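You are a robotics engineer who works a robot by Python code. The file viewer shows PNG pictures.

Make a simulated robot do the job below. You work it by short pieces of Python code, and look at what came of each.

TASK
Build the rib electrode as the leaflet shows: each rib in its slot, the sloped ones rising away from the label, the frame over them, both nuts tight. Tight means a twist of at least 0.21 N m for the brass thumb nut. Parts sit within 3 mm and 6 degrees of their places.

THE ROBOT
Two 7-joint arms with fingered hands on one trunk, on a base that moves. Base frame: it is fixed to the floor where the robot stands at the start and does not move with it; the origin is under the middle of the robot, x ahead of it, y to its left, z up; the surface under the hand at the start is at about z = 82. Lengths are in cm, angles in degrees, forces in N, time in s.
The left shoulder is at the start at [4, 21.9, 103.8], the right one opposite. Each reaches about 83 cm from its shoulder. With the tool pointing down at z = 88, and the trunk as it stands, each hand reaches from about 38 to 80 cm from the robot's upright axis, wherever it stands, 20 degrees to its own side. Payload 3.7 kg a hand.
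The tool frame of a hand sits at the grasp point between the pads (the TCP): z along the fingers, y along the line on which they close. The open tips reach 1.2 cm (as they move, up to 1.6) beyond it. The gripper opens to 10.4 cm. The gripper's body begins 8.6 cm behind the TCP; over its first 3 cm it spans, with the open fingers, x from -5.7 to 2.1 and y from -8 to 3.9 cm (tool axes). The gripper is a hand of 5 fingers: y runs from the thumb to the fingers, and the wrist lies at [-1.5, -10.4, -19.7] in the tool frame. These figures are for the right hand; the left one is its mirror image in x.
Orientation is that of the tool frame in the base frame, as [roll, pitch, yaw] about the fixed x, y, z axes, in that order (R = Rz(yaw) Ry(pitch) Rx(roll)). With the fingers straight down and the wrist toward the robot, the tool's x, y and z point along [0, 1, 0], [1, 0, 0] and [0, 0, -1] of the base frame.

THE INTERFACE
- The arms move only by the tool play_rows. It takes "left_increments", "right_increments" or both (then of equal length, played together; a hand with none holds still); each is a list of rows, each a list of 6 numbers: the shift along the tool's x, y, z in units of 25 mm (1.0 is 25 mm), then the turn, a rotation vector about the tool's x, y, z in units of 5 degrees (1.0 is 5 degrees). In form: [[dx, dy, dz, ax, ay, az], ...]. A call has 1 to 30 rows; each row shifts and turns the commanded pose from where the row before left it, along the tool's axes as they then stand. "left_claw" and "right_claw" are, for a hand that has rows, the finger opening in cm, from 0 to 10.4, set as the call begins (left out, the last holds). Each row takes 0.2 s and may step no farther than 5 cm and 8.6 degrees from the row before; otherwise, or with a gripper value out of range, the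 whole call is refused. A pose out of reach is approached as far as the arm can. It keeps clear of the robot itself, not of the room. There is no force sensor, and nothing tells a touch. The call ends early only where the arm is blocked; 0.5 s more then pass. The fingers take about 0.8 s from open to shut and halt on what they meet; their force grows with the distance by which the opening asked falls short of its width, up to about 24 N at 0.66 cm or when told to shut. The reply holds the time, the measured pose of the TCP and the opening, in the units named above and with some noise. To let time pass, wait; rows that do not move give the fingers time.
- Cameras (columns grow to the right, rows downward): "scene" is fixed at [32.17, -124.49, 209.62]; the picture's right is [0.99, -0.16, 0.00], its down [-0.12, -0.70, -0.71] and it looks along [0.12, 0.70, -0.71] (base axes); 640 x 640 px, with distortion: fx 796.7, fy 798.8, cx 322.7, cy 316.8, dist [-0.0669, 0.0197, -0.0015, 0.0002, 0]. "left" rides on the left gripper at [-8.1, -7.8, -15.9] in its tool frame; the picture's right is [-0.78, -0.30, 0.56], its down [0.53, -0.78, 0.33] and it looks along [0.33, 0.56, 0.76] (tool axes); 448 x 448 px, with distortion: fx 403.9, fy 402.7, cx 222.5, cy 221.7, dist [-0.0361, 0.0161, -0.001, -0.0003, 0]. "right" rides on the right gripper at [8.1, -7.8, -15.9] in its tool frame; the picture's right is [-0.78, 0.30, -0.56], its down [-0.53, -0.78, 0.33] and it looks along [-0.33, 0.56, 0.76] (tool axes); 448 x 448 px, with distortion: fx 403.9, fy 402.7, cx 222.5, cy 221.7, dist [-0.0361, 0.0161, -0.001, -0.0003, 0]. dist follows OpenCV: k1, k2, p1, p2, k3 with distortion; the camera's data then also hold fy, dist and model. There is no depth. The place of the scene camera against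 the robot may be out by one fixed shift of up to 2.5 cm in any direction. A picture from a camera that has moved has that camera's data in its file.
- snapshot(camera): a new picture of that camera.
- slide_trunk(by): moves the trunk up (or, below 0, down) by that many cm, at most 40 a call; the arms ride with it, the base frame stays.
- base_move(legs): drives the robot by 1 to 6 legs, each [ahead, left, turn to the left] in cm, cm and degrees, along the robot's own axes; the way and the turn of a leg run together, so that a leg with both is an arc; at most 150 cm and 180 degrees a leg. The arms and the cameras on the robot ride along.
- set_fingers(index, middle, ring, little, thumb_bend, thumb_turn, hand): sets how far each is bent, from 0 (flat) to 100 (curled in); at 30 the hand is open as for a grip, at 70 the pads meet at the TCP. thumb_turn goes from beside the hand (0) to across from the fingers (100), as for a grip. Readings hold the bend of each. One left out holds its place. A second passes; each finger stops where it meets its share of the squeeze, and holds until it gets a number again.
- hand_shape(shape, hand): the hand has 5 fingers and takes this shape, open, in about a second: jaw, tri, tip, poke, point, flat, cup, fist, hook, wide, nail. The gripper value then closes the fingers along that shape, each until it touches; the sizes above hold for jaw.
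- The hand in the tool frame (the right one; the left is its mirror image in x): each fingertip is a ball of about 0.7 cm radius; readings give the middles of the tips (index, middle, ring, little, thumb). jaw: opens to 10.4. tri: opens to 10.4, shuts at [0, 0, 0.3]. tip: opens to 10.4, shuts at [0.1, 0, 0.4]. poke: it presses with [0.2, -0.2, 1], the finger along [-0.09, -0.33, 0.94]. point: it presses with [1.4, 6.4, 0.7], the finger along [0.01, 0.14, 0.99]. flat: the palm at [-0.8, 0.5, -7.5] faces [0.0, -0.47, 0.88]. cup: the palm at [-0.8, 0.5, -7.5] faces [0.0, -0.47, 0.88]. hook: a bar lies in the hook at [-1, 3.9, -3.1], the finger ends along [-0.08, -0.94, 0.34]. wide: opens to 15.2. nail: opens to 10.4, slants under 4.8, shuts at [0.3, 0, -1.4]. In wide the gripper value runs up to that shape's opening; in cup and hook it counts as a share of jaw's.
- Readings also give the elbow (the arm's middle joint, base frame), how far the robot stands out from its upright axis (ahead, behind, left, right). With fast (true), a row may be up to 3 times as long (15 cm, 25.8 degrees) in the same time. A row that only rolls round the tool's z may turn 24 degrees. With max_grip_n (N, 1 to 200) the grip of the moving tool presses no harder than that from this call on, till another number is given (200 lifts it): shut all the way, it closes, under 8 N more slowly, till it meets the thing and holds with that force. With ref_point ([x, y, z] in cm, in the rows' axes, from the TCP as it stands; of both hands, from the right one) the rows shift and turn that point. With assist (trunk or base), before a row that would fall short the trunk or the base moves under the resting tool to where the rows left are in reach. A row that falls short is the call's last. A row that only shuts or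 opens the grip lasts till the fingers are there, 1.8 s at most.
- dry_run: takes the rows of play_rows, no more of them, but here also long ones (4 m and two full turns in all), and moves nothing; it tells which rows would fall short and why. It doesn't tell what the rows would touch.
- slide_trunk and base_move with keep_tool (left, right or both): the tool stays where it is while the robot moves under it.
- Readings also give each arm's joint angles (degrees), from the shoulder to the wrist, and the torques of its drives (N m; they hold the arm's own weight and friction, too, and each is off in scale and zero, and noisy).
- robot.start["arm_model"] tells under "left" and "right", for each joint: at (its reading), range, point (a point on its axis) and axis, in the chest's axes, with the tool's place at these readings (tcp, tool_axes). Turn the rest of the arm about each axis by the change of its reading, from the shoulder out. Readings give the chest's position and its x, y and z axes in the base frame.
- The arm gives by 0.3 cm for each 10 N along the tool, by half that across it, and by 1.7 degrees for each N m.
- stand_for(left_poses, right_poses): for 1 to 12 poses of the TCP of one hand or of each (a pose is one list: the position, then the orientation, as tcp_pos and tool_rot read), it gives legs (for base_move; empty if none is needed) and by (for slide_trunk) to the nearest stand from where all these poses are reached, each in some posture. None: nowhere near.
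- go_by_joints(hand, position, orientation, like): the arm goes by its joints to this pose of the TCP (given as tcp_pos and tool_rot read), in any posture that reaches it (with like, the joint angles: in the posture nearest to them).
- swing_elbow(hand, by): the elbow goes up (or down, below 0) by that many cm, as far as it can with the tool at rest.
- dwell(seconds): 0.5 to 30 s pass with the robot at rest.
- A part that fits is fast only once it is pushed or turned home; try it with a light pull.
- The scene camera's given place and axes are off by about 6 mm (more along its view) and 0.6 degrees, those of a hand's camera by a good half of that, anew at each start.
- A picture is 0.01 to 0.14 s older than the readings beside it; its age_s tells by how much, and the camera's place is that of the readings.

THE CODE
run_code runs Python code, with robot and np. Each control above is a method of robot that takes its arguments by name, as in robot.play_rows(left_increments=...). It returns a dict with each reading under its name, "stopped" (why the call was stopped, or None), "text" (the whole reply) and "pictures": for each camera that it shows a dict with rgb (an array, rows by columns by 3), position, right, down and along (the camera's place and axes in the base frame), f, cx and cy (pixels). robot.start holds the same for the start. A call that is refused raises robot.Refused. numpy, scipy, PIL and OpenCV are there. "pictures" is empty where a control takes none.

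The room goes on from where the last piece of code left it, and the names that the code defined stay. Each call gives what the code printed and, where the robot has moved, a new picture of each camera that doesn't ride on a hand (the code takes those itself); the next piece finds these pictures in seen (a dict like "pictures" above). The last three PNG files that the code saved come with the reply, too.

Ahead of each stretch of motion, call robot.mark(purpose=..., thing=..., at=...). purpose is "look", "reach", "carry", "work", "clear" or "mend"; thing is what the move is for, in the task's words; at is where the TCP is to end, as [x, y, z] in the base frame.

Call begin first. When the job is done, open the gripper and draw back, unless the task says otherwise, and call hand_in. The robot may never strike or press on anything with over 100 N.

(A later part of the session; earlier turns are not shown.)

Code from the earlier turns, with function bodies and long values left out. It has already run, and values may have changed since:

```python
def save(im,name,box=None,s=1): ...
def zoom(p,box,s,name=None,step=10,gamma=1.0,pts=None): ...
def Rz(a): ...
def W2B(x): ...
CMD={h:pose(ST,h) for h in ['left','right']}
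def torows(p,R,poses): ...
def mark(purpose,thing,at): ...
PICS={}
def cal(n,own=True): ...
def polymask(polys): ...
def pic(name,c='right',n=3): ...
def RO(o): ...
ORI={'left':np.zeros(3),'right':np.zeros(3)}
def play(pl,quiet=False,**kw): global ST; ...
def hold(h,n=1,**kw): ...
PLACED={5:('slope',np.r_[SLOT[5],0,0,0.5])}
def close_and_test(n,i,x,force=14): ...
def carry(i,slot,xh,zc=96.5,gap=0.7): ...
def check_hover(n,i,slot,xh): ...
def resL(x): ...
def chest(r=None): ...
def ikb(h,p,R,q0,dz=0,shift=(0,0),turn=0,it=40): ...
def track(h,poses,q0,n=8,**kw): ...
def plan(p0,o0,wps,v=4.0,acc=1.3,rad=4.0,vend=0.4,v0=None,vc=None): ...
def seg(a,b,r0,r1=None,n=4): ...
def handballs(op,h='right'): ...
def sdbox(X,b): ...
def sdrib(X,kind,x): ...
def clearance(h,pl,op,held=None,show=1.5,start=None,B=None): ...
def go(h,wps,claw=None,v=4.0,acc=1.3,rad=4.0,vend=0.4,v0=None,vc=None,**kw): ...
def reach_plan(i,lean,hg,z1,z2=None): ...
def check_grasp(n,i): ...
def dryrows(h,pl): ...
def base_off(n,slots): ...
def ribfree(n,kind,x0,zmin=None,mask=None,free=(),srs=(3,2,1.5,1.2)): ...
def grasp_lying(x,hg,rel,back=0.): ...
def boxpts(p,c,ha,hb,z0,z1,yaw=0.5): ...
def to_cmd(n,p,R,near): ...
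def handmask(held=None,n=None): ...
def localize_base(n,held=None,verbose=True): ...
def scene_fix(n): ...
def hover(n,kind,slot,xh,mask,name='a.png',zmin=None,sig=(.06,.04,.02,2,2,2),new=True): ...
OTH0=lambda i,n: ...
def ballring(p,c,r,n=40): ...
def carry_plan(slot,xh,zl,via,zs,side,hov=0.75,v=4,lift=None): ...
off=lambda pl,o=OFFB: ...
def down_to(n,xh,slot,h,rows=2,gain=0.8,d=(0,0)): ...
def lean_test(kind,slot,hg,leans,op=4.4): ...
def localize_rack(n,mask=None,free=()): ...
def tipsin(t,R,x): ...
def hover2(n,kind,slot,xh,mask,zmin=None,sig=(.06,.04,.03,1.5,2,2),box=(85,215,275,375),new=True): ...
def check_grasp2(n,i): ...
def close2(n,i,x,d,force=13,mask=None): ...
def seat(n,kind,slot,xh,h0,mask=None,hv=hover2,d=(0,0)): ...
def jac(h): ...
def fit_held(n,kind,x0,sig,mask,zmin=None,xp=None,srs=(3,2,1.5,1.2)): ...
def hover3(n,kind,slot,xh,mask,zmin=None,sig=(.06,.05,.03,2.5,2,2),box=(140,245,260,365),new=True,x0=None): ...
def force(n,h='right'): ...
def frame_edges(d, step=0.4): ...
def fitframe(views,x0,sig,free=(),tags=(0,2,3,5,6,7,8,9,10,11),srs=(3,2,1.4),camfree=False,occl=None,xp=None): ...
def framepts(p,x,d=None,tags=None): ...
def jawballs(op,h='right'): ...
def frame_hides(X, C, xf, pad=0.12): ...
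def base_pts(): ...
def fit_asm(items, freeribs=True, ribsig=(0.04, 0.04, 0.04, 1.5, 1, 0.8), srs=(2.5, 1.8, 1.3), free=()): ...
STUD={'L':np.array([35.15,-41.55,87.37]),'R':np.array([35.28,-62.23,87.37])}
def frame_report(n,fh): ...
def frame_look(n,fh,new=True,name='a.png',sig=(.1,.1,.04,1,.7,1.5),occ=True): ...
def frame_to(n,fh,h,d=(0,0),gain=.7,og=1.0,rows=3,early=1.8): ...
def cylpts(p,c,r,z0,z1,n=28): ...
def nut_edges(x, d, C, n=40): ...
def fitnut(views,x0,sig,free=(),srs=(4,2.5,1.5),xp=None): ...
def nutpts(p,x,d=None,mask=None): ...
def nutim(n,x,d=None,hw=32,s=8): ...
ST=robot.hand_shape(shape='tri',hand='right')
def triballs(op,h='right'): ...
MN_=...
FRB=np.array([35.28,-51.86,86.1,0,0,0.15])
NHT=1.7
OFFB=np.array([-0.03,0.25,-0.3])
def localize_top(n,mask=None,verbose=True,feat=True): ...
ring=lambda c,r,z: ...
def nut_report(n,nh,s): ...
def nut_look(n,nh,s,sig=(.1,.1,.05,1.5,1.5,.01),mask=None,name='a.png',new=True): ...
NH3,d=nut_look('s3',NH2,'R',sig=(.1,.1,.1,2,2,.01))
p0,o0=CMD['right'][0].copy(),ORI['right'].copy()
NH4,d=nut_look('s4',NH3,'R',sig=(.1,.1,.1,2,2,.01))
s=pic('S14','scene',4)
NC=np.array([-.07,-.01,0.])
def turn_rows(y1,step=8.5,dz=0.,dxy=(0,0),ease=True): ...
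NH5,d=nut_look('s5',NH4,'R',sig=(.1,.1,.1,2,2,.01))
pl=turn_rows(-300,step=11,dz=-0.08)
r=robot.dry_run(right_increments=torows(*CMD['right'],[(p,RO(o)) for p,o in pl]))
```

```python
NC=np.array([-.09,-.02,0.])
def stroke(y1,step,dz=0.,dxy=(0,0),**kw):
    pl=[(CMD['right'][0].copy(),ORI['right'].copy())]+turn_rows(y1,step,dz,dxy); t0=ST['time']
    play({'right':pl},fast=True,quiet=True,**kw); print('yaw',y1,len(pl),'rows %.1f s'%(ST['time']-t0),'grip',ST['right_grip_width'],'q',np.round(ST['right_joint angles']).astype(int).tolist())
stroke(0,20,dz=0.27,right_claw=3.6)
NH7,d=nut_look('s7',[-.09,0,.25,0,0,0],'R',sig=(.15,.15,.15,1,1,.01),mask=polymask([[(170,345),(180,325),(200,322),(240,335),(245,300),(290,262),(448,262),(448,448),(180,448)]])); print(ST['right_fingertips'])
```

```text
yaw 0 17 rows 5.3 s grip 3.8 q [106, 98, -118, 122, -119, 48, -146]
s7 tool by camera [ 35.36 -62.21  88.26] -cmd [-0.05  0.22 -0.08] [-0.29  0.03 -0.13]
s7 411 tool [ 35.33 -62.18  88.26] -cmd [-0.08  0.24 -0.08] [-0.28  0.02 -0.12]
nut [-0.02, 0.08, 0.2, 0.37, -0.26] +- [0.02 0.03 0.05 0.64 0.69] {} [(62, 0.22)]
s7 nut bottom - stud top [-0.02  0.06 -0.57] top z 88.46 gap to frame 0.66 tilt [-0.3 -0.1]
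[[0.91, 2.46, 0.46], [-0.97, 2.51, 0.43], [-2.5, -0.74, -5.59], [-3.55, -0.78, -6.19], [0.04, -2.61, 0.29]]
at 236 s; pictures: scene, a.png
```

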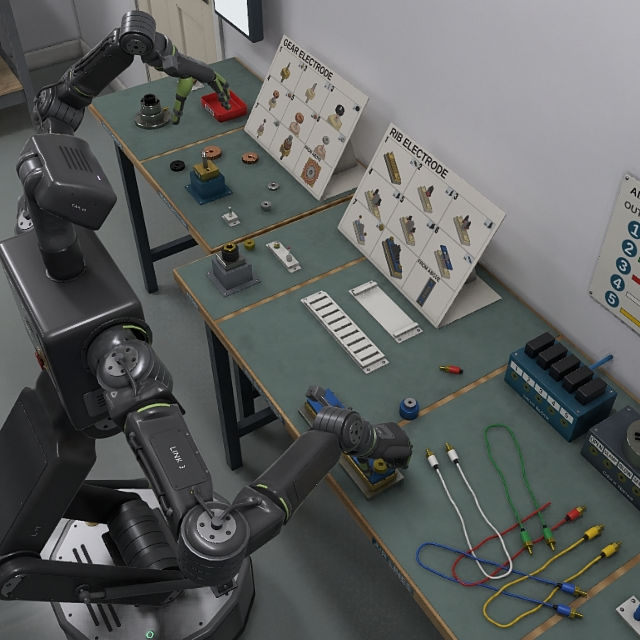

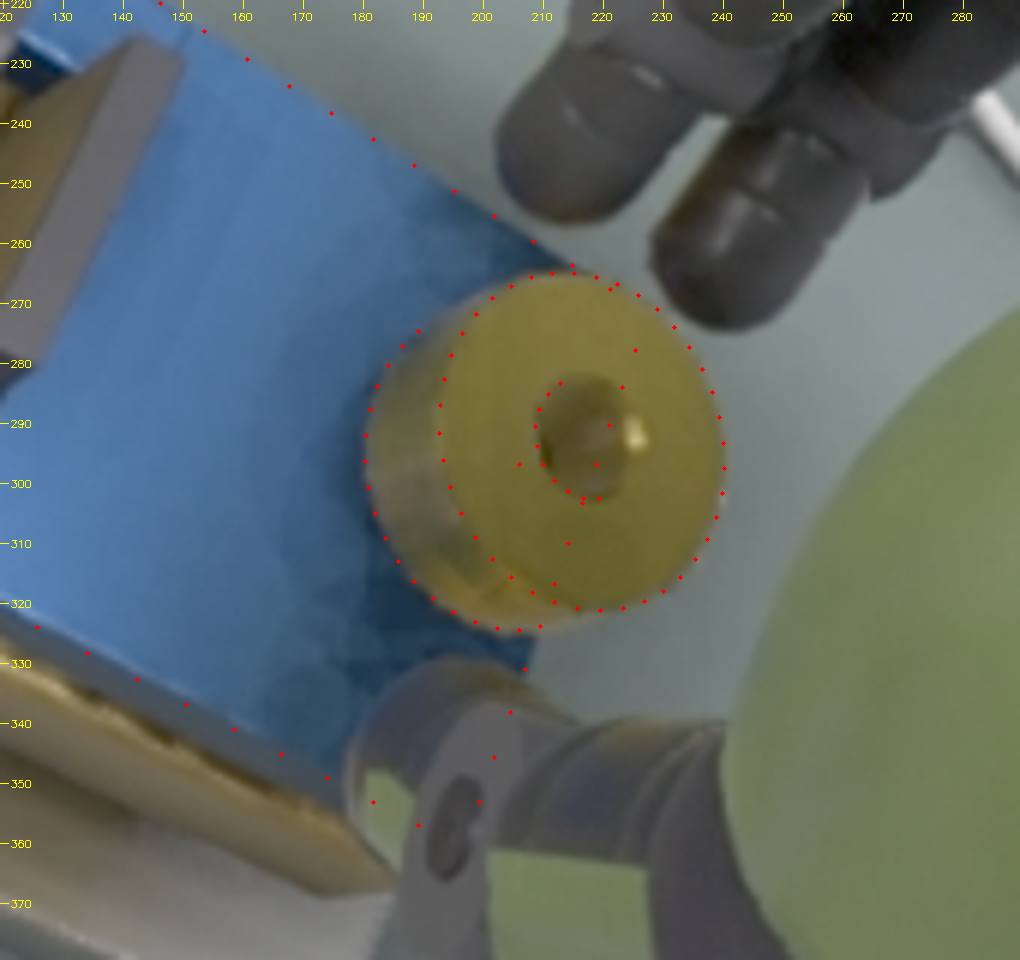

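```python
MNO=polymask([[(170,345),(180,325),(200,324),(240,335),(245,300),(290,262),(448,262),(448,448),(180,448)]])
def nut_z(n,s,z0,mask,new=False):
    if new: pic(n); localize_top(n,verbose=False)
    x,_=fitnut([(cal(n),mask)],[STUD[s][0],STUD[s][1],z0,0,0,0],np.array([.01,.01,.3,.3,.3,.01]),srs=(3,2,1.4)); print(n,'top z %.2f'%x[2],'gap %.2f'%(x[2]-NHT-FRB[2])); return x[2]
for n,m in [('s3',MN_),('s4',MN_),('s7',MNO)]: nut_z(n,'R',88.45,m)
def drypl(pl):
    r=robot.dry_run(right_increments=torows(*CMD['right'],[(p,RO(o)) for p,o in pl[::2]+[pl[-1]]])); print(r['text'].split('\n')[0]); return 'every row' in r['text']
if drypl(turn_rows(-320,14)):
    stroke(-320,14,dz=-0.17,right_claw=0,max_grip_n=12)
    print(ST['right_joint torques']); zA=nut_z('s8','R',88.3,MN_,new=True)
    stroke(6,22,dz=0.05,right_claw=3.6)
    zB=nut_z('s9','R',88.3,MNO,new=True)
    nut_look('s9',[-.09,0,.25,0,0,0],'R',sig=(.15,.15,.15,1,1,.01),mask=MNO,new=False)
```

```text
nut [35.36, -62.14, 88.5, 0.04, -0.14] +- [0.01 0.01 0.02 0.28 0.29] {} [(53, 0.32)]
s3 top z 88.50 gap 0.70
nut [35.36, -62.14, 88.49, 0.07, -0.1] +- [0.01 0.01 0.02 0.28 0.29] {} [(53, 0.3)]
s4 top z 88.49 gap 0.69
nut [35.35, -62.15, 88.37, 0.02, -0.02] +- [0.01 0.01 0.02 0.28 0.28] {} [(67, 0.23)]
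s7 top z 88.37 gap 0.57
every row is in reach
yaw -320 25 rows 6.2 s grip 2.07 q [93, 94, -105, 106, -71, 47, 141]
[4.47, -0.82, 5.07, 2.54, 0.82, 0.06, 0.25]
s8 tool by camera [ 35.42 -62.38  87.91] -cmd [ 0.05 -0.01 -0.25] [ 0.22 -0.04 -0.01]
nut [35.35, -62.17, 88.24, -0.02, -0.05] +- [0.01 0.01 0.02 0.28 0.27] {} [(61, 0.21)]
s8 top z 88.24 gap 0.44
yaw 6 17 rows 4.6 s grip 3.71 q [104, 98, -117, 120, -113, 45, -156]
s9 tool by camera [ 35.06 -62.21  88.03] -cmd [-0.35  0.21 -0.18] [-0.04  0.11  0.24]
nut [35.35, -62.16, 88.2, 0.05, 0.0] +- [0.01 0.01 0.02 0.27 0.28] {} [(67, 0.3)]
s9 top z 88.20 gap 0.40
s9 479 tool [ 35.15 -62.13  87.98] -cmd [-0.26  0.29 -0.23] [0.   0.06 0.33]
nut [0.12, 0.02, 0.36, 0.37, 0.24] +- [0.02 0.02 0.05 0.58 0.63] {} [(67, 0.27)]
s9 nut bottom - stud top [-0.09  0.08 -0.69] top z 88.34 gap to frame 0.54 tilt [ 0.3 -0.3]
at 246 s; pictures: scene, a.png
```

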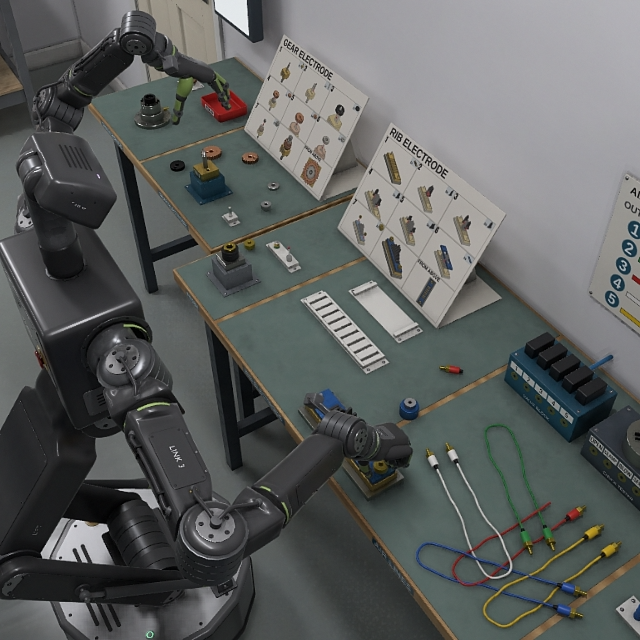

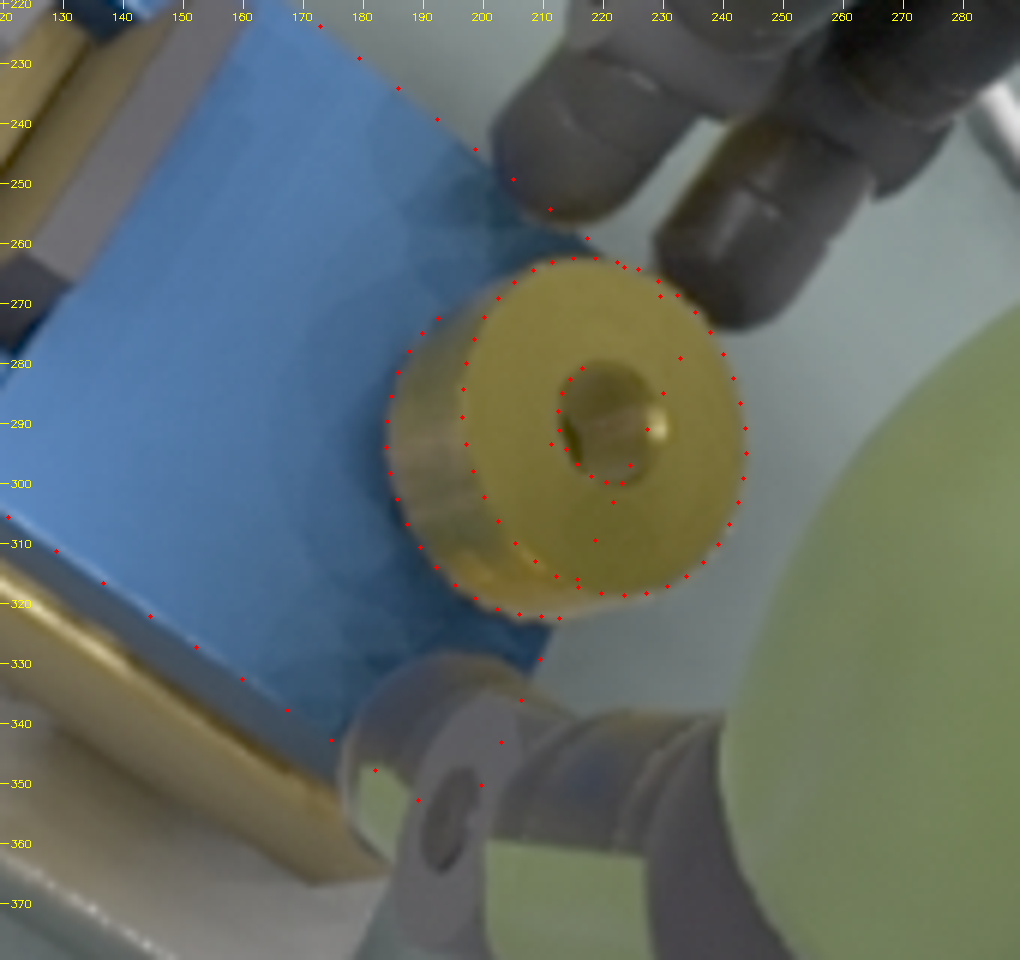

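```python
def turn_rows(y1,step=8.5,dz=0.,dxy=(0,0),ease=True):
    p0,o0=CMD['right'][0].copy(),ORI['right'].copy(); y0=o0[0]; ax=p0+Rz(y0)@NC; D=y1-y0
    n=int(np.ceil(abs(D)/step+(1.6 if ease else 0))); w=np.ones(n)
    if ease and n>3: w[0]=.5; w[-2]=.65; w[-1]=.25
    s=np.cumsum(w)/w.sum()
    return [(ax+np.r_[dxy,dz]*t-Rz(y0+D*t)@NC,np.array([y0+D*t,o0[1],o0[2]])) for t in s]
stroke(-320,14,dz=-0.16,right_claw=0,max_grip_n=12)
print(ST['right_joint torques']); zA=nut_z('s10','R',88.1,MN_,new=True)
stroke(6,22,dz=0.02,right_claw=3.6)
zB=nut_z('s11','R',88.1,MNO,new=True)
nut_look('s11',[-.09,0,.25,0,0,0],'R',sig=(.15,.15,.15,1,1,.01),mask=MNO,new=False)
```

```text
yaw -320 26 rows 6.4 s grip 2.09 q [90, 94, -103, 106, -70, 46, 141]
[4.51, -0.4, 5.96, 1.54, 0.65, -0.12, 0.17]
s10 tool by camera [ 35.23 -62.26  87.89] -cmd [-0.15  0.11 -0.16] [ 0.27  0.31 -0.19]
nut [35.35, -62.18, 88.13, -0.02, -0.04] +- [0.01 0.01 0.02 0.28 0.27] {} [(60, 0.23)]
s10 top z 88.13 gap 0.33
yaw 6 18 rows 4.7 s grip 3.57 q [104, 98, -117, 120, -113, 44, -156]
s11 tool by camera [ 35.2  -62.29  87.73] -cmd [-0.21  0.12 -0.34] [-0.2  -0.03  0.04]
nut [35.35, -62.16, 88.09, 0.01, 0.02] +- [0.01 0.01 0.02 0.28 0.28] {} [(68, 0.21)]
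s11 top z 88.09 gap 0.29
s11 481 tool [ 35.27 -62.26  87.76] -cmd [-0.13  0.16 -0.31] [-0.17 -0.09  0.09]
nut [0.05, 0.14, 0.42, 0.3, 0.18] +- [0.02 0.02 0.05 0.61 0.66] {} [(66, 0.26)]
s11 nut bottom - stud top [-0.05  0.05 -0.85] top z 88.18 gap to frame 0.38 tilt [ 0.1 -0.1]
at 257 s; pictures: scene, a.png
```

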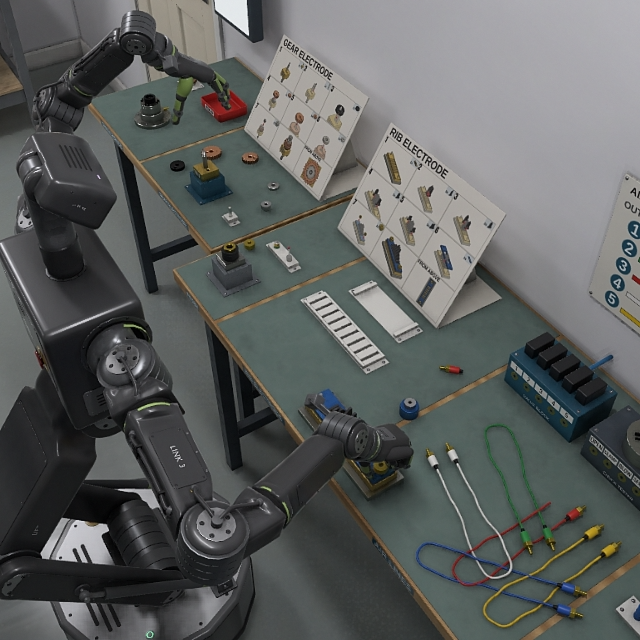

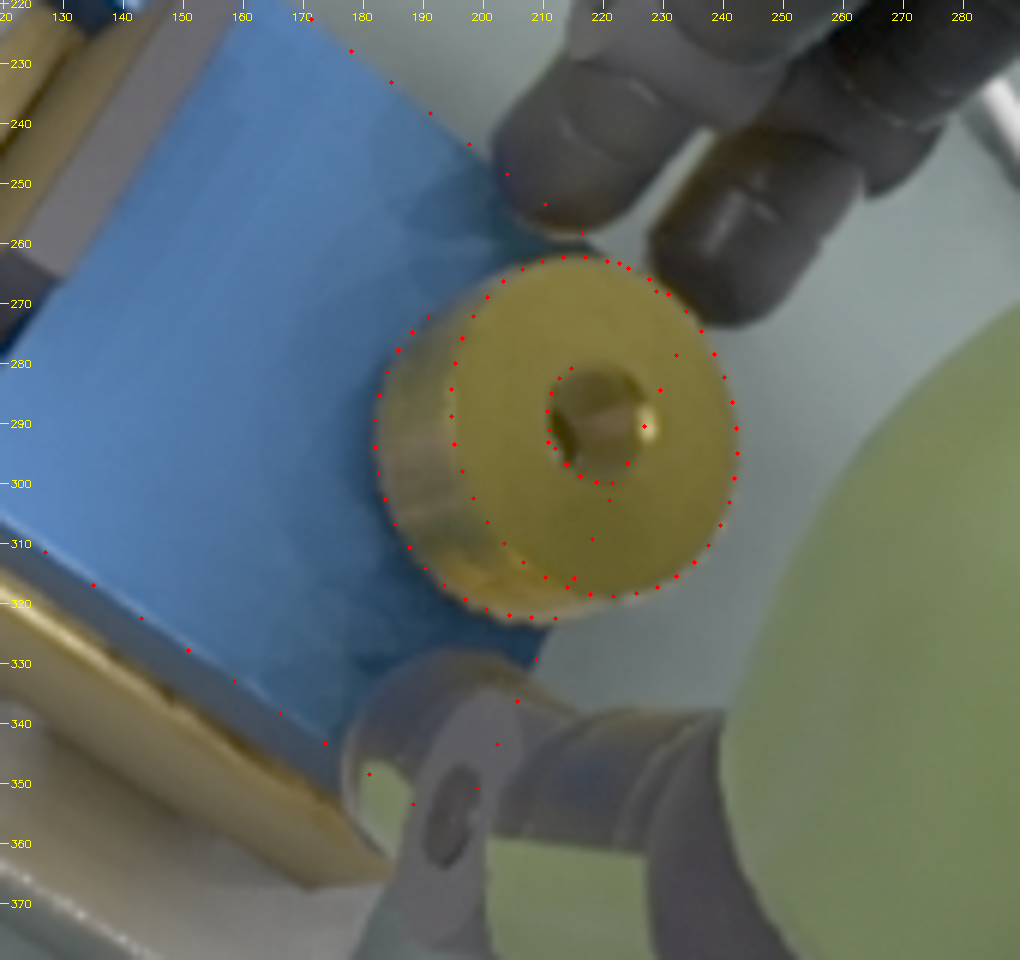

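```python
stroke(-320,14,dz=-0.12,dxy=(0.05,0.03),right_claw=0,max_grip_n=12)
print(ST['right_joint torques']); zA=nut_z('s12','R',88.0,MN_,new=True)
save(np.hstack([zoom(cal(n),(170,225,270,370),4.6,gamma=.6) for n in ('s8','s10','s12')]),'b.png')
if zA>87.93 and ST['right_joint torques'][6]<0.36:
    stroke(6,22,dz=0.02,right_claw=3.6)
    zB=nut_z('s13','R',88.0,MNO,new=True)
    nut_look('s13',[-.09,0,.25,0,0,0],'R',sig=(.15,.15,.15,1,1,.01),mask=MNO,new=False)
```

```text
yaw -320 26 rows 6.2 s grip 1.78 q [85, 94, -100, 105, -70, 44, 140]
[4.46, 0.06, 5.14, 2.84, 0.84, 0.13, 0.19]
s12 tool by camera [ 35.42 -62.37  87.57] -cmd [-0.01 -0.03 -0.38] [ 0.4  -0.11 -0.12]
nut [35.35, -62.17, 88.04, 0.01, 0.01] +- [0.01 0.01 0.02 0.28 0.26] {} [(60, 0.19)]
s12 top z 88.04 gap 0.24
yaw 6 18 rows 4.6 s grip 3.6 q [102, 98, -116, 119, -113, 43, -156]
s13 tool by camera [ 35.48 -62.19  87.61] -cmd [ 0.02  0.2  -0.37] [-0.27  0.12  0.43]
nut [35.36, -62.15, 88.0, 0.05, 0.01] +- [0.01 0.01 0.02 0.27 0.28] {} [(65, 0.28)]
s13 top z 88.00 gap 0.20
s13 471 tool [ 35.36 -62.12  87.52] -cmd [-0.1   0.27 -0.46] [-0.22  0.13  0.43]
nut [-0.02, 0.0, 0.52, 0.21, 0.07] +- [0.02 0.02 0.05 0.57 0.62] {} [(64, 0.22)]
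s13 nut bottom - stud top [-0.02  0.04 -0.99] top z 88.04 gap to frame 0.24 tilt [0.2 0. ]
at 268 s; pictures: scene, b.png, a.png
```

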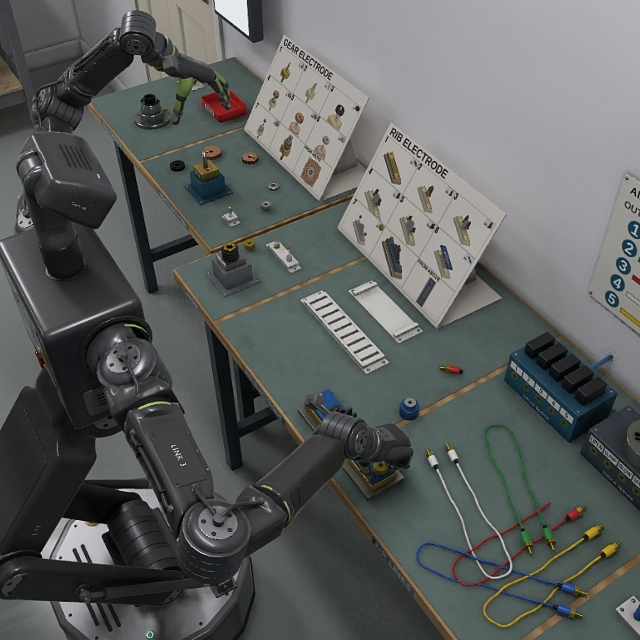

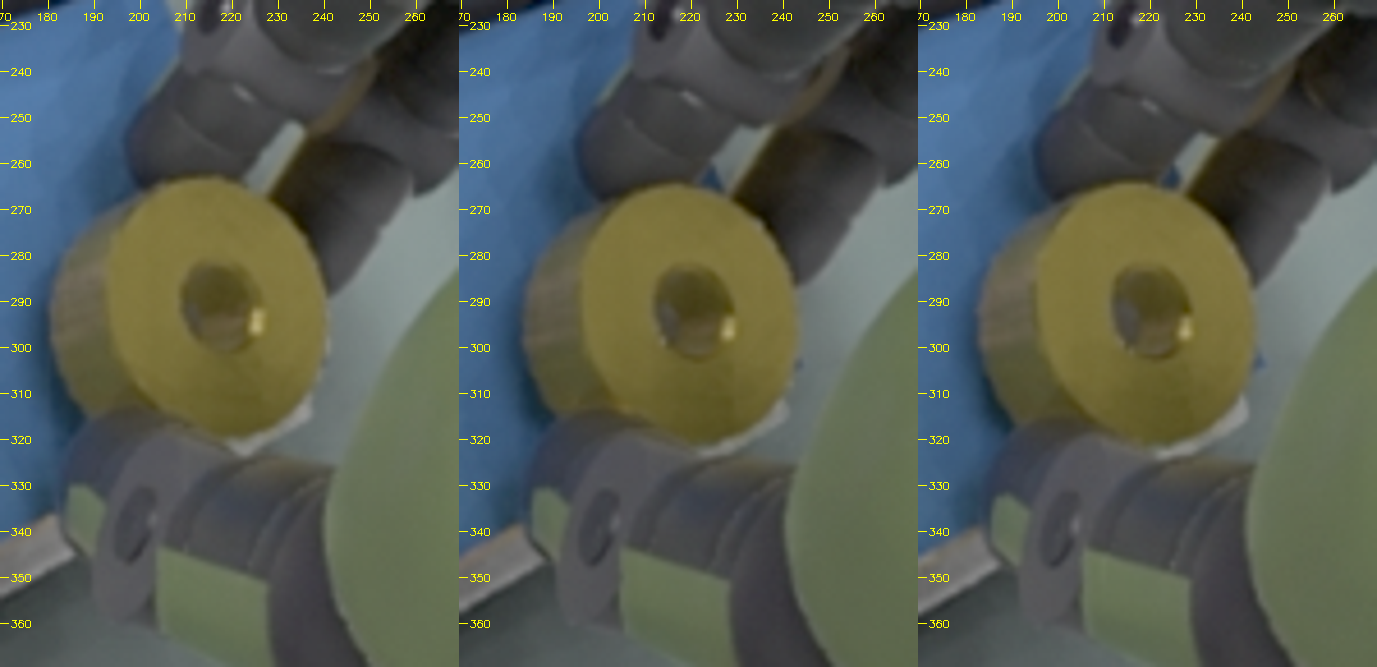

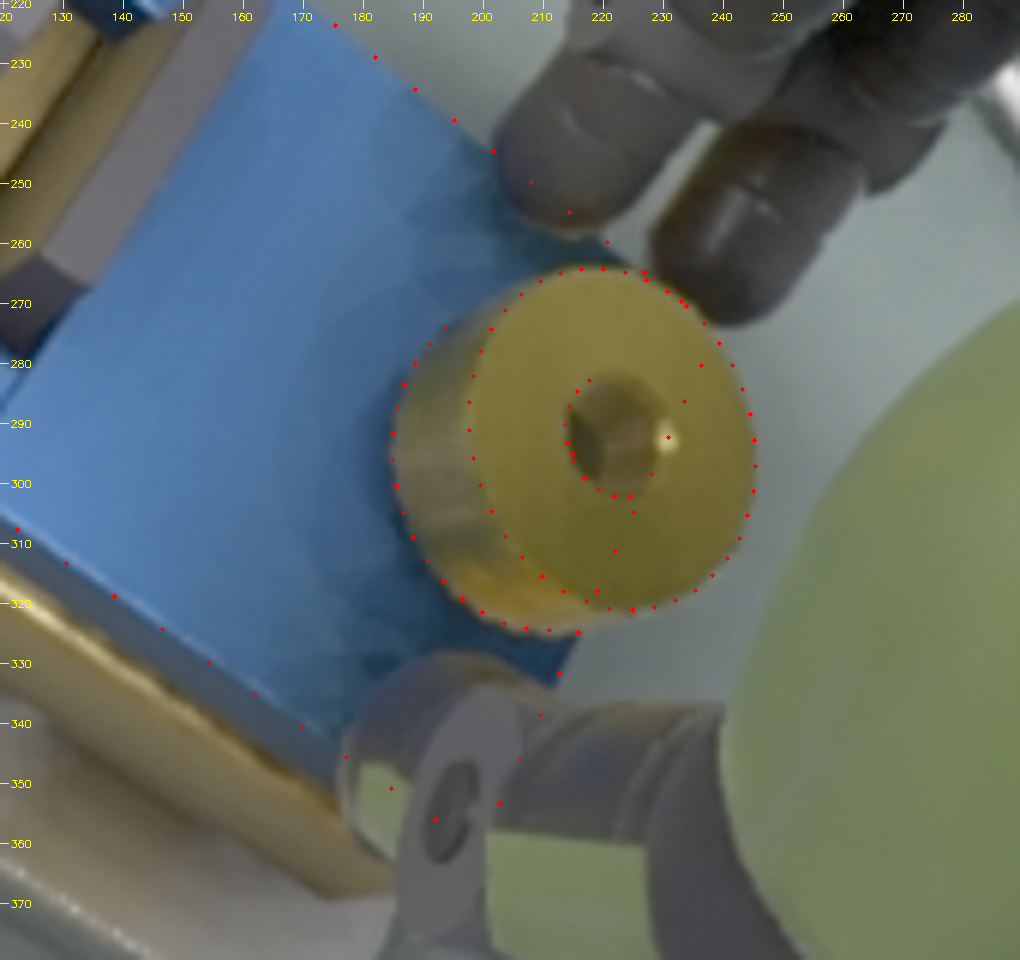

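```python
stroke(-320,14,dz=0.0,right_claw=0,max_grip_n=12)
print(ST['right_joint torques'],ST['right_fingertips']); zA=nut_z('s14','R',87.9,MN_,new=True)
save(np.hstack([zoom(cal(n),(170,225,270,370),4.6,gamma=.6) for n in ('s10','s12','s14')]),'b.png')
```

```text
yaw -320 26 rows 6.1 s grip 1.87 q [90, 94, -104, 106, -70, 46, 140]
[7.99, 1.63, 8.67, -3.37, -1.35, -2.13, -0.28] [[0.77, 1.14, 0.23], [-0.68, 1.84, 0.4], [-2.49, -0.5, -6.6], [-3.73, -0.54, -7.04], [0.49, -1.36, 0.18]]
s14 tool by camera [ 34.75 -61.64  87.63] -cmd [-0.68  0.7  -0.34] [0.1  0.77 0.92]
nut [35.35, -62.17, 87.95, -0.01, 0.07] +- [0.01 0.01 0.02 0.29 0.29] {} [(34, 0.26)]
s14 top z 87.95 gap 0.15
at 274 s; pictures: scene, b.png
```

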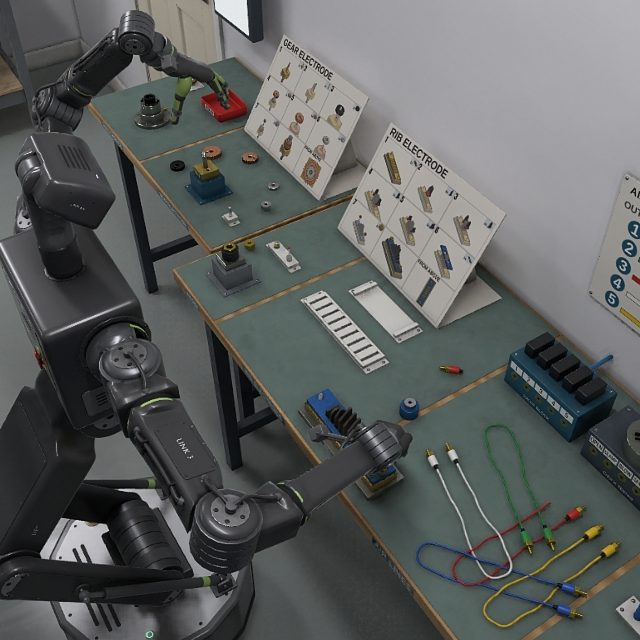

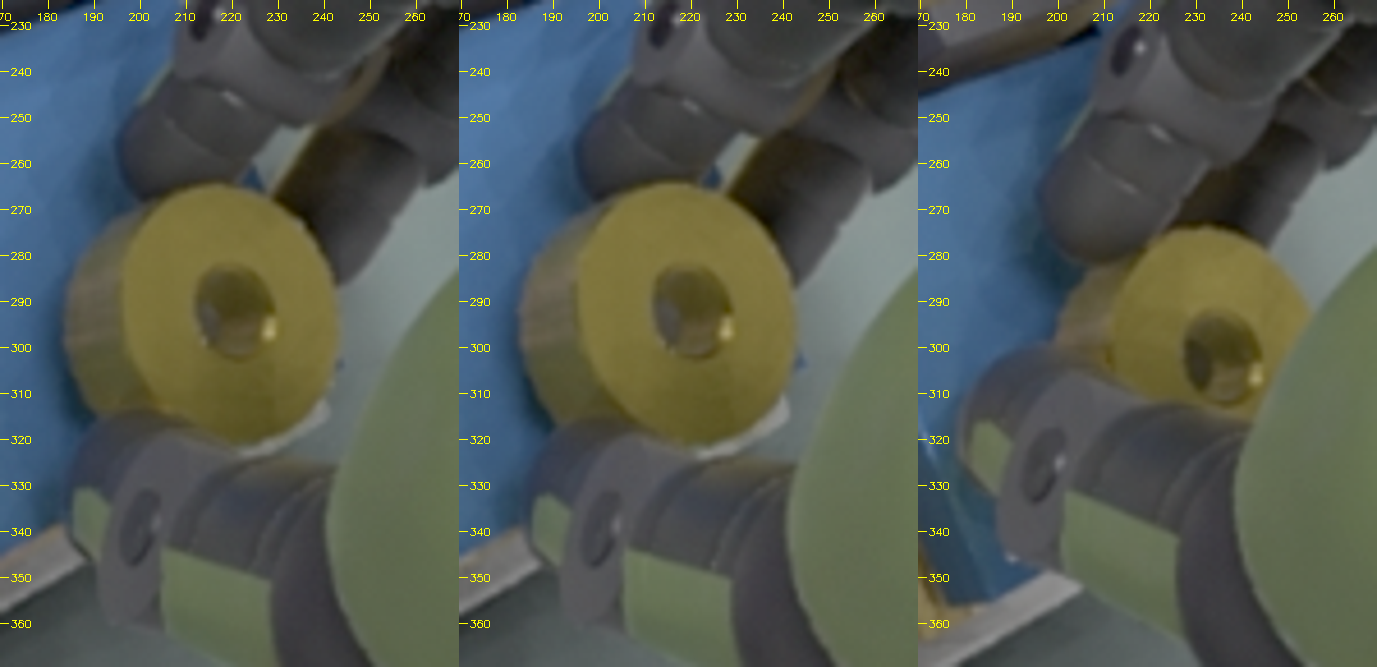

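```python
def wrench(t0,at,h='right',t1=None):
    J=jac(h); dt=np.array(ST[h+'_joint torques'] if t1 is None else t1)-t0; tcp=W2B(ST[h+'_tcp_pos']); r=(np.asarray(at)-tcp)/100
    J[:3]+=np.cross(J[3:].T,r).T
    s=np.array([.6,.6,.5,.5,.15,.15,.06]); A=J.T/s[:,None]; P=np.diag([1/30,1/30,1/30,1/.15,1/.15,1/.5])
    H=np.linalg.inv(A.T@A+P.T@P); w=H@A.T@(dt/s); print('hand exerts',w[:3].round(1),'N',w[3:].round(2),'Nm +-',np.sqrt(np.diag(H)).round(2)); return w
base320=np.mean([PICS[n]['st']['right_joint torques'] for n in ('s8','s10','s12')],0)
wrench(base320,[35.35,-62.16,87.4])
sc=pic('S15','scene',4)
fitframe([(cal('S15'),None)],FRB,np.array([.3,.3,.03,.5,.3,1]),occl=[list(PLACED.values())],tags=(0,1,8),srs=(1.5,1))
save(np.hstack([zoom(cal(n),(295,380,410,505),6,gamma=.7) for n in ('S13','S15')]),'a.png')
```

```text
hand exerts [  9.4 -11.3   1.8] N [-0.01  0.02 -0.07] Nm +- [1.11 0.84 1.42 0.14 0.14 0.11]
frame [ 3.527e+01 -5.182e+01  8.610e+01  3.000e-02  1.000e-02  2.200e-01] +- [0.03 0.09 0.03 0.47 0.29 0.27] {} [(79, 0.17)]
at 274 s; pictures: a.png
```

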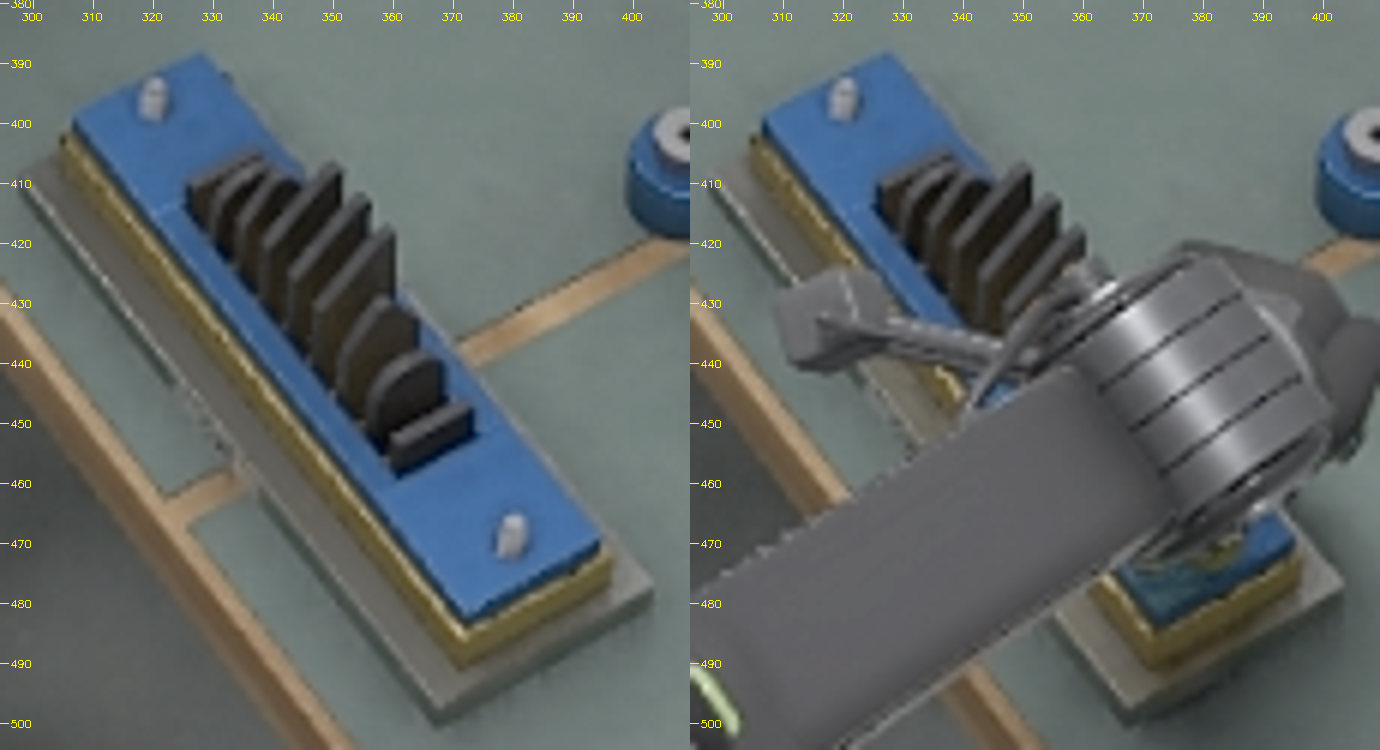

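```python
stroke(-290,12,dz=0.1,right_claw=3.6)
def state(n,s='R',mask=None,z0=87.95):
    pic(n); t,R=localize_top(n); T=[np.array(ST['right_joint torques'])]
    print(n,'tips',np.array(ST['right_fingertips'])[[0,1,4]].tolist(),'tq',ST['right_joint torques'])
    print('   nut in tool',((np.r_[STUD[s][:2],z0]-t)@R).round(2))
state('t0'); nut_z('t0','R',87.95,MNO)
hold('right',right_claw=0,max_grip_n=200)
state('t1')
save(np.hstack([zoom(cal(n),(170,225,270,370),6,gamma=.6) for n in ('t0','t1')]),'a.png')
```

```text
yaw -290 6 rows 2.1 s grip 3.71 q [88, 85, -102, 92, -54, 63, 104]
t0 tool by camera [ 35.32 -61.98  87.52] -cmd [-0.07  0.34 -0.55] [-0.2   0.23  0.28]
t0 555 tool [ 35.33 -62.03  87.49] -cmd [-0.05  0.29 -0.58] [-0.13  0.3   0.22]
t0 tips [[0.87, 2.55, 0.42], [-0.81, 2.53, 0.35], [0.02, -2.66, 0.31]] tq [7.8, 0.41, 6.57, 0.17, 0.6, -0.19, 0.08]
   nut in tool [-0.06 -0.12 -0.46]
nut [35.35, -62.17, 87.94, 0.02, 0.02] +- [0.01 0.01 0.02 0.28 0.27] {} [(60, 0.19)]
t0 top z 87.94 gap 0.14
right t 277.6 cmd [ 35.38 -62.33  88.07] yaw -290.0 err [-0.13  0.39 -0.55] [-0.2  0.2 -0.1] grip 2.12 q [88, 85, -102, 92, -54, 63, 104]
t1 tool by camera [ 35.28 -61.96  87.53] -cmd [-0.11  0.37 -0.55] [-0.23  0.31  0.14]
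t1 554 tool [ 35.3  -62.02  87.5 ] -cmd [-0.08  0.31 -0.58] [-0.16  0.39  0.06]
t1 tips [[0.87, 1.54, 0.43], [-0.94, 1.57, 0.38], [0.02, -2.03, 0.29]] tq [7.95, 0.35, 6.28, 0.31, 0.75, -0.32, 0.01]
   nut in tool [-0.09 -0.12 -0.45]
at 278 s; pictures: scene, a.png
```

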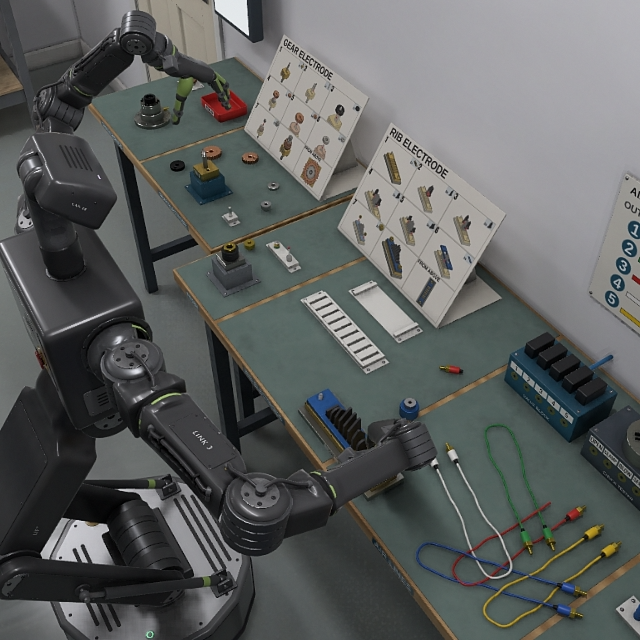

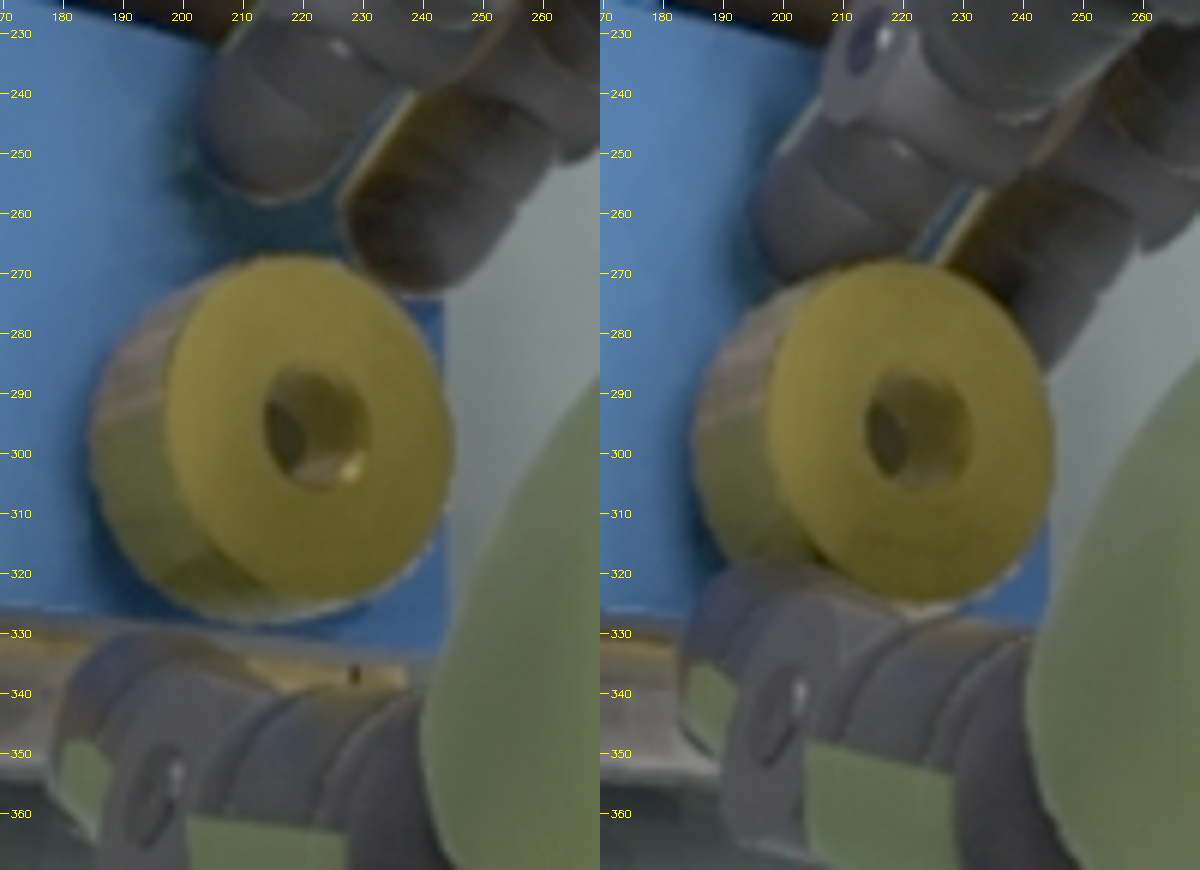

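```python
def tq(n=12,h='right'):
    T=[];F=[]
    for i in range(n):
        r=robot.snapshot(camera=h); T.append(r[h+'_joint torques']); F.append(np.array(r[h+'_fingertips'])[[0,1,4]])
    T=np.array(T); print('tq',T.mean(0).round(2),'sd',T.std(0).round(2),'t',r['time']); return T.mean(0)
r=robot.snapshot(camera='right'); print([k for k in r if 'torque' in k])
if 'right_joint torques' in r: TQ0=tq()
```

```text
[]
at 278 s; pictures: none, as the robot has not moved
```

```python
for i in range(3):
    r=robot.dry_run(right_increments=[[0,0,0,0,0,0]]); print(r.get('right_joint torques'),r.get('time'),r.get('right_tcp_pos'))
print(list(r))
```

```text
None None None
None None None
None None None
['stopped', 'text', 'every row is in reach', 'right fingertips at the last pose, as now bent (base frame)', 'pictures']
at 278 s; pictures: scene
```

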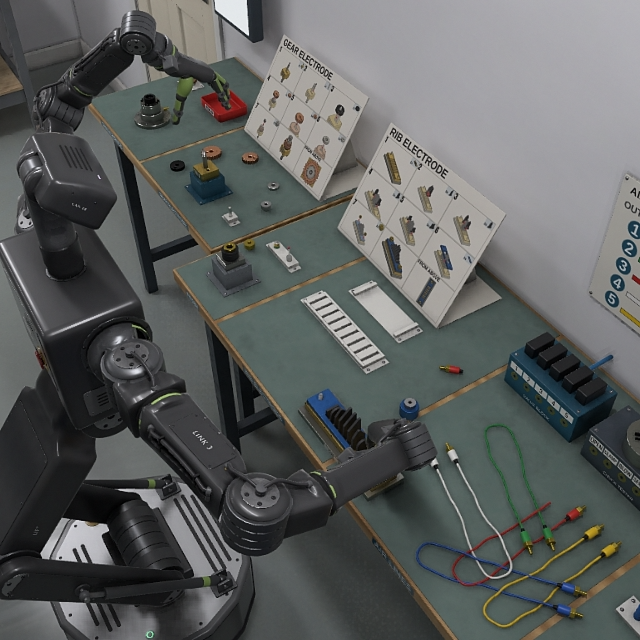

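```python
NC=np.array([-.1,-.06,0.])
play({'right':turn_rows(-305,5,ease=False)})
state('t2'); wrench(np.array(PICS['t1']['st']['right_joint torques']),[35.35,-62.16,87.3])
save(np.hstack([zoom(cal(n),(170,225,270,370),6,gamma=.6) for n in ('t1','t2')]),'a.png')
```

```text
right t 278.7 cmd [ 35.41 -62.32  88.07] yaw -305.0 err [-0.21  0.44 -0.49] [0.4 0.2 0.4] grip 1.69 q [88, 90, -102, 99, -59, 54, 119]
t2 tool by camera [ 35.15 -62.11  87.51] -cmd [-0.27  0.22 -0.56] [0.29 0.25 0.39]
t2 591 tool [ 35.2  -62.03  87.51] -cmd [-0.22  0.29 -0.56] [0.4  0.28 0.37]
t2 tips [[1.04, 1.28, 0.38], [-0.79, 1.72, 0.46], [-0.33, -1.88, 0.28]] tq [8.95, 0.8, 8.58, -0.51, 0.6, -0.88, 0.04]
   nut in tool [-0.19 -0.02 -0.44]
hand exerts [ 1.5 -2.1  3.7] N [-0.03  0.02 -0.12] Nm +- [0.99 0.86 1.29 0.14 0.14 0.11]
at 279 s; pictures: scene, a.png
```

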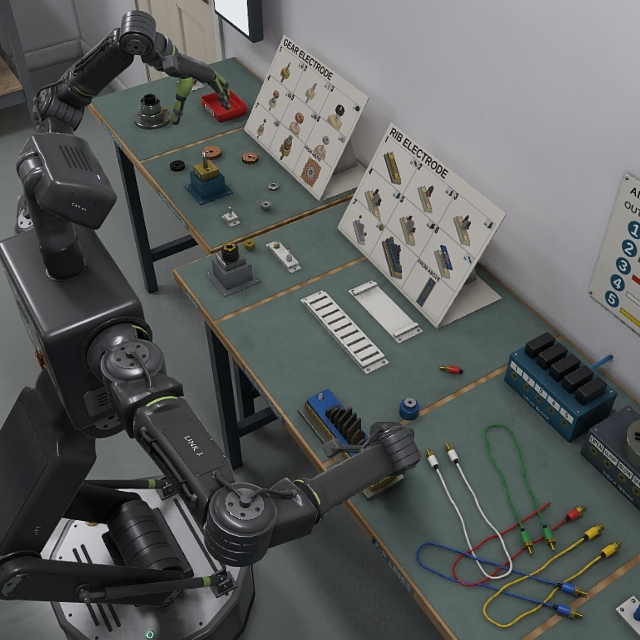

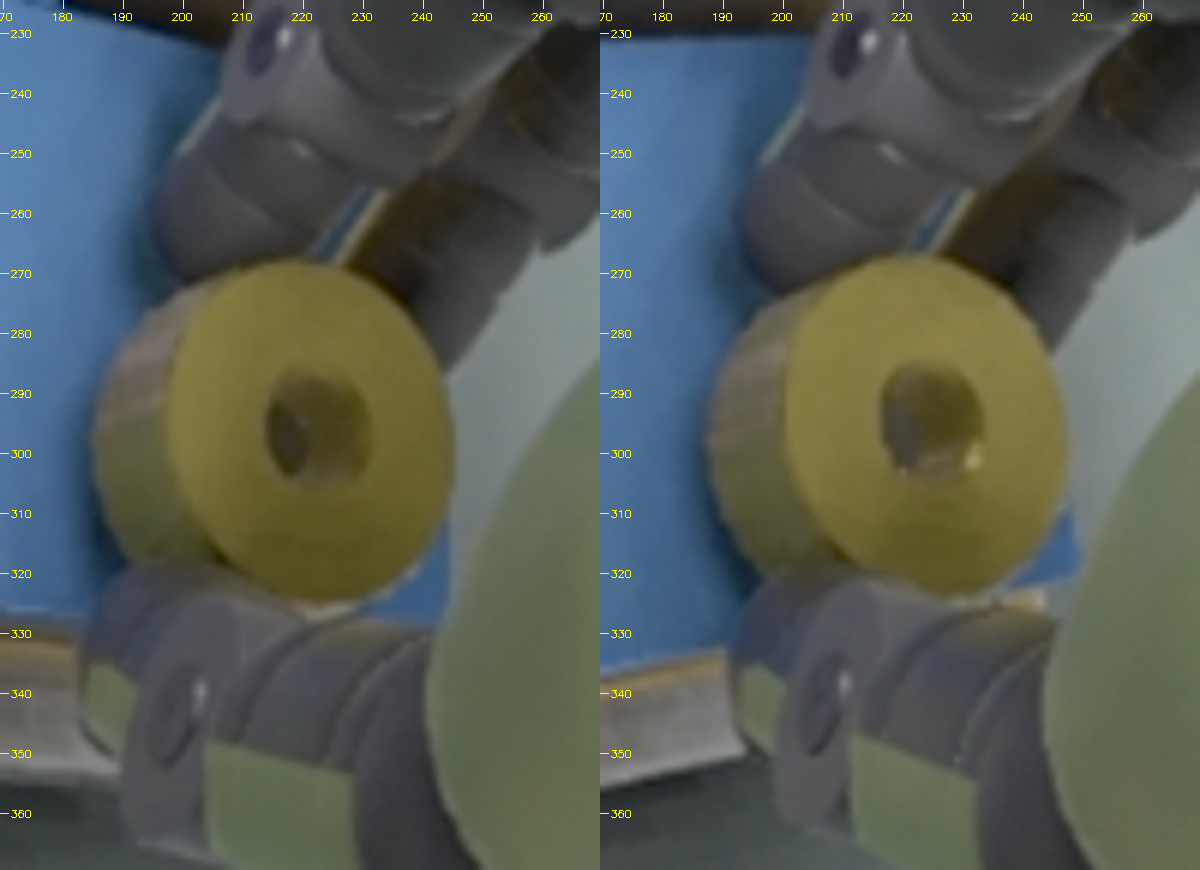

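```python
play({'right':turn_rows(-320,5,ease=False)})
state('t3'); wrench(base320,[35.35,-62.16,87.3])
save(np.hstack([zoom(cal(n),(170,225,270,370),6,gamma=.6) for n in ('t2','t3')]),'a.png')
print(jac('right').round(2))
```

```text
right t 279.8 cmd [ 35.44 -62.33  88.07] yaw -320.0 err [-0.3   0.51 -0.42] [0.3 0.1 0.6] grip 1.71 q [86, 94, -101, 106, -70, 45, 140]
t3 tool by camera [ 35.15 -62.03  87.5 ] -cmd [-0.3   0.3  -0.58] [0.11 0.11 0.54]
t3 642 tool [ 35.15 -61.94  87.5 ] -cmd [-0.29  0.39 -0.57] [0.2  0.12 0.52]
t3 tips [[0.93, 1.31, 0.38], [-1.13, 1.61, 0.35], [-0.37, -1.84, 0.23]] tq [7.86, 0.22, 8.42, -1.14, 0.25, -1.34, 0.15]
   nut in tool [-0.29  0.01 -0.45]
hand exerts [ 4.8 -5.2  5. ] N [ 0.06  0.07 -0.16] Nm +- [1.09 0.84 1.39 0.14 0.14 0.11]
[[ 0.27 -0.2   0.27 -0.12 -0.02 -0.21 -0.01]
 [ 0.   -0.37 -0.02  0.41  0.17  0.01  0.03]
 [ 0.35  0.01  0.36  0.03  0.06 -0.07  0.01]
 [ 0.   -0.07 -0.06  0.25  0.95 -0.1   0.46]
 [-1.   -0.   -1.   -0.01  0.21  0.91  0.39]
 [ 0.   -1.    0.    0.97 -0.24  0.39 -0.8 ]]
at 280 s; pictures: scene, a.png
```

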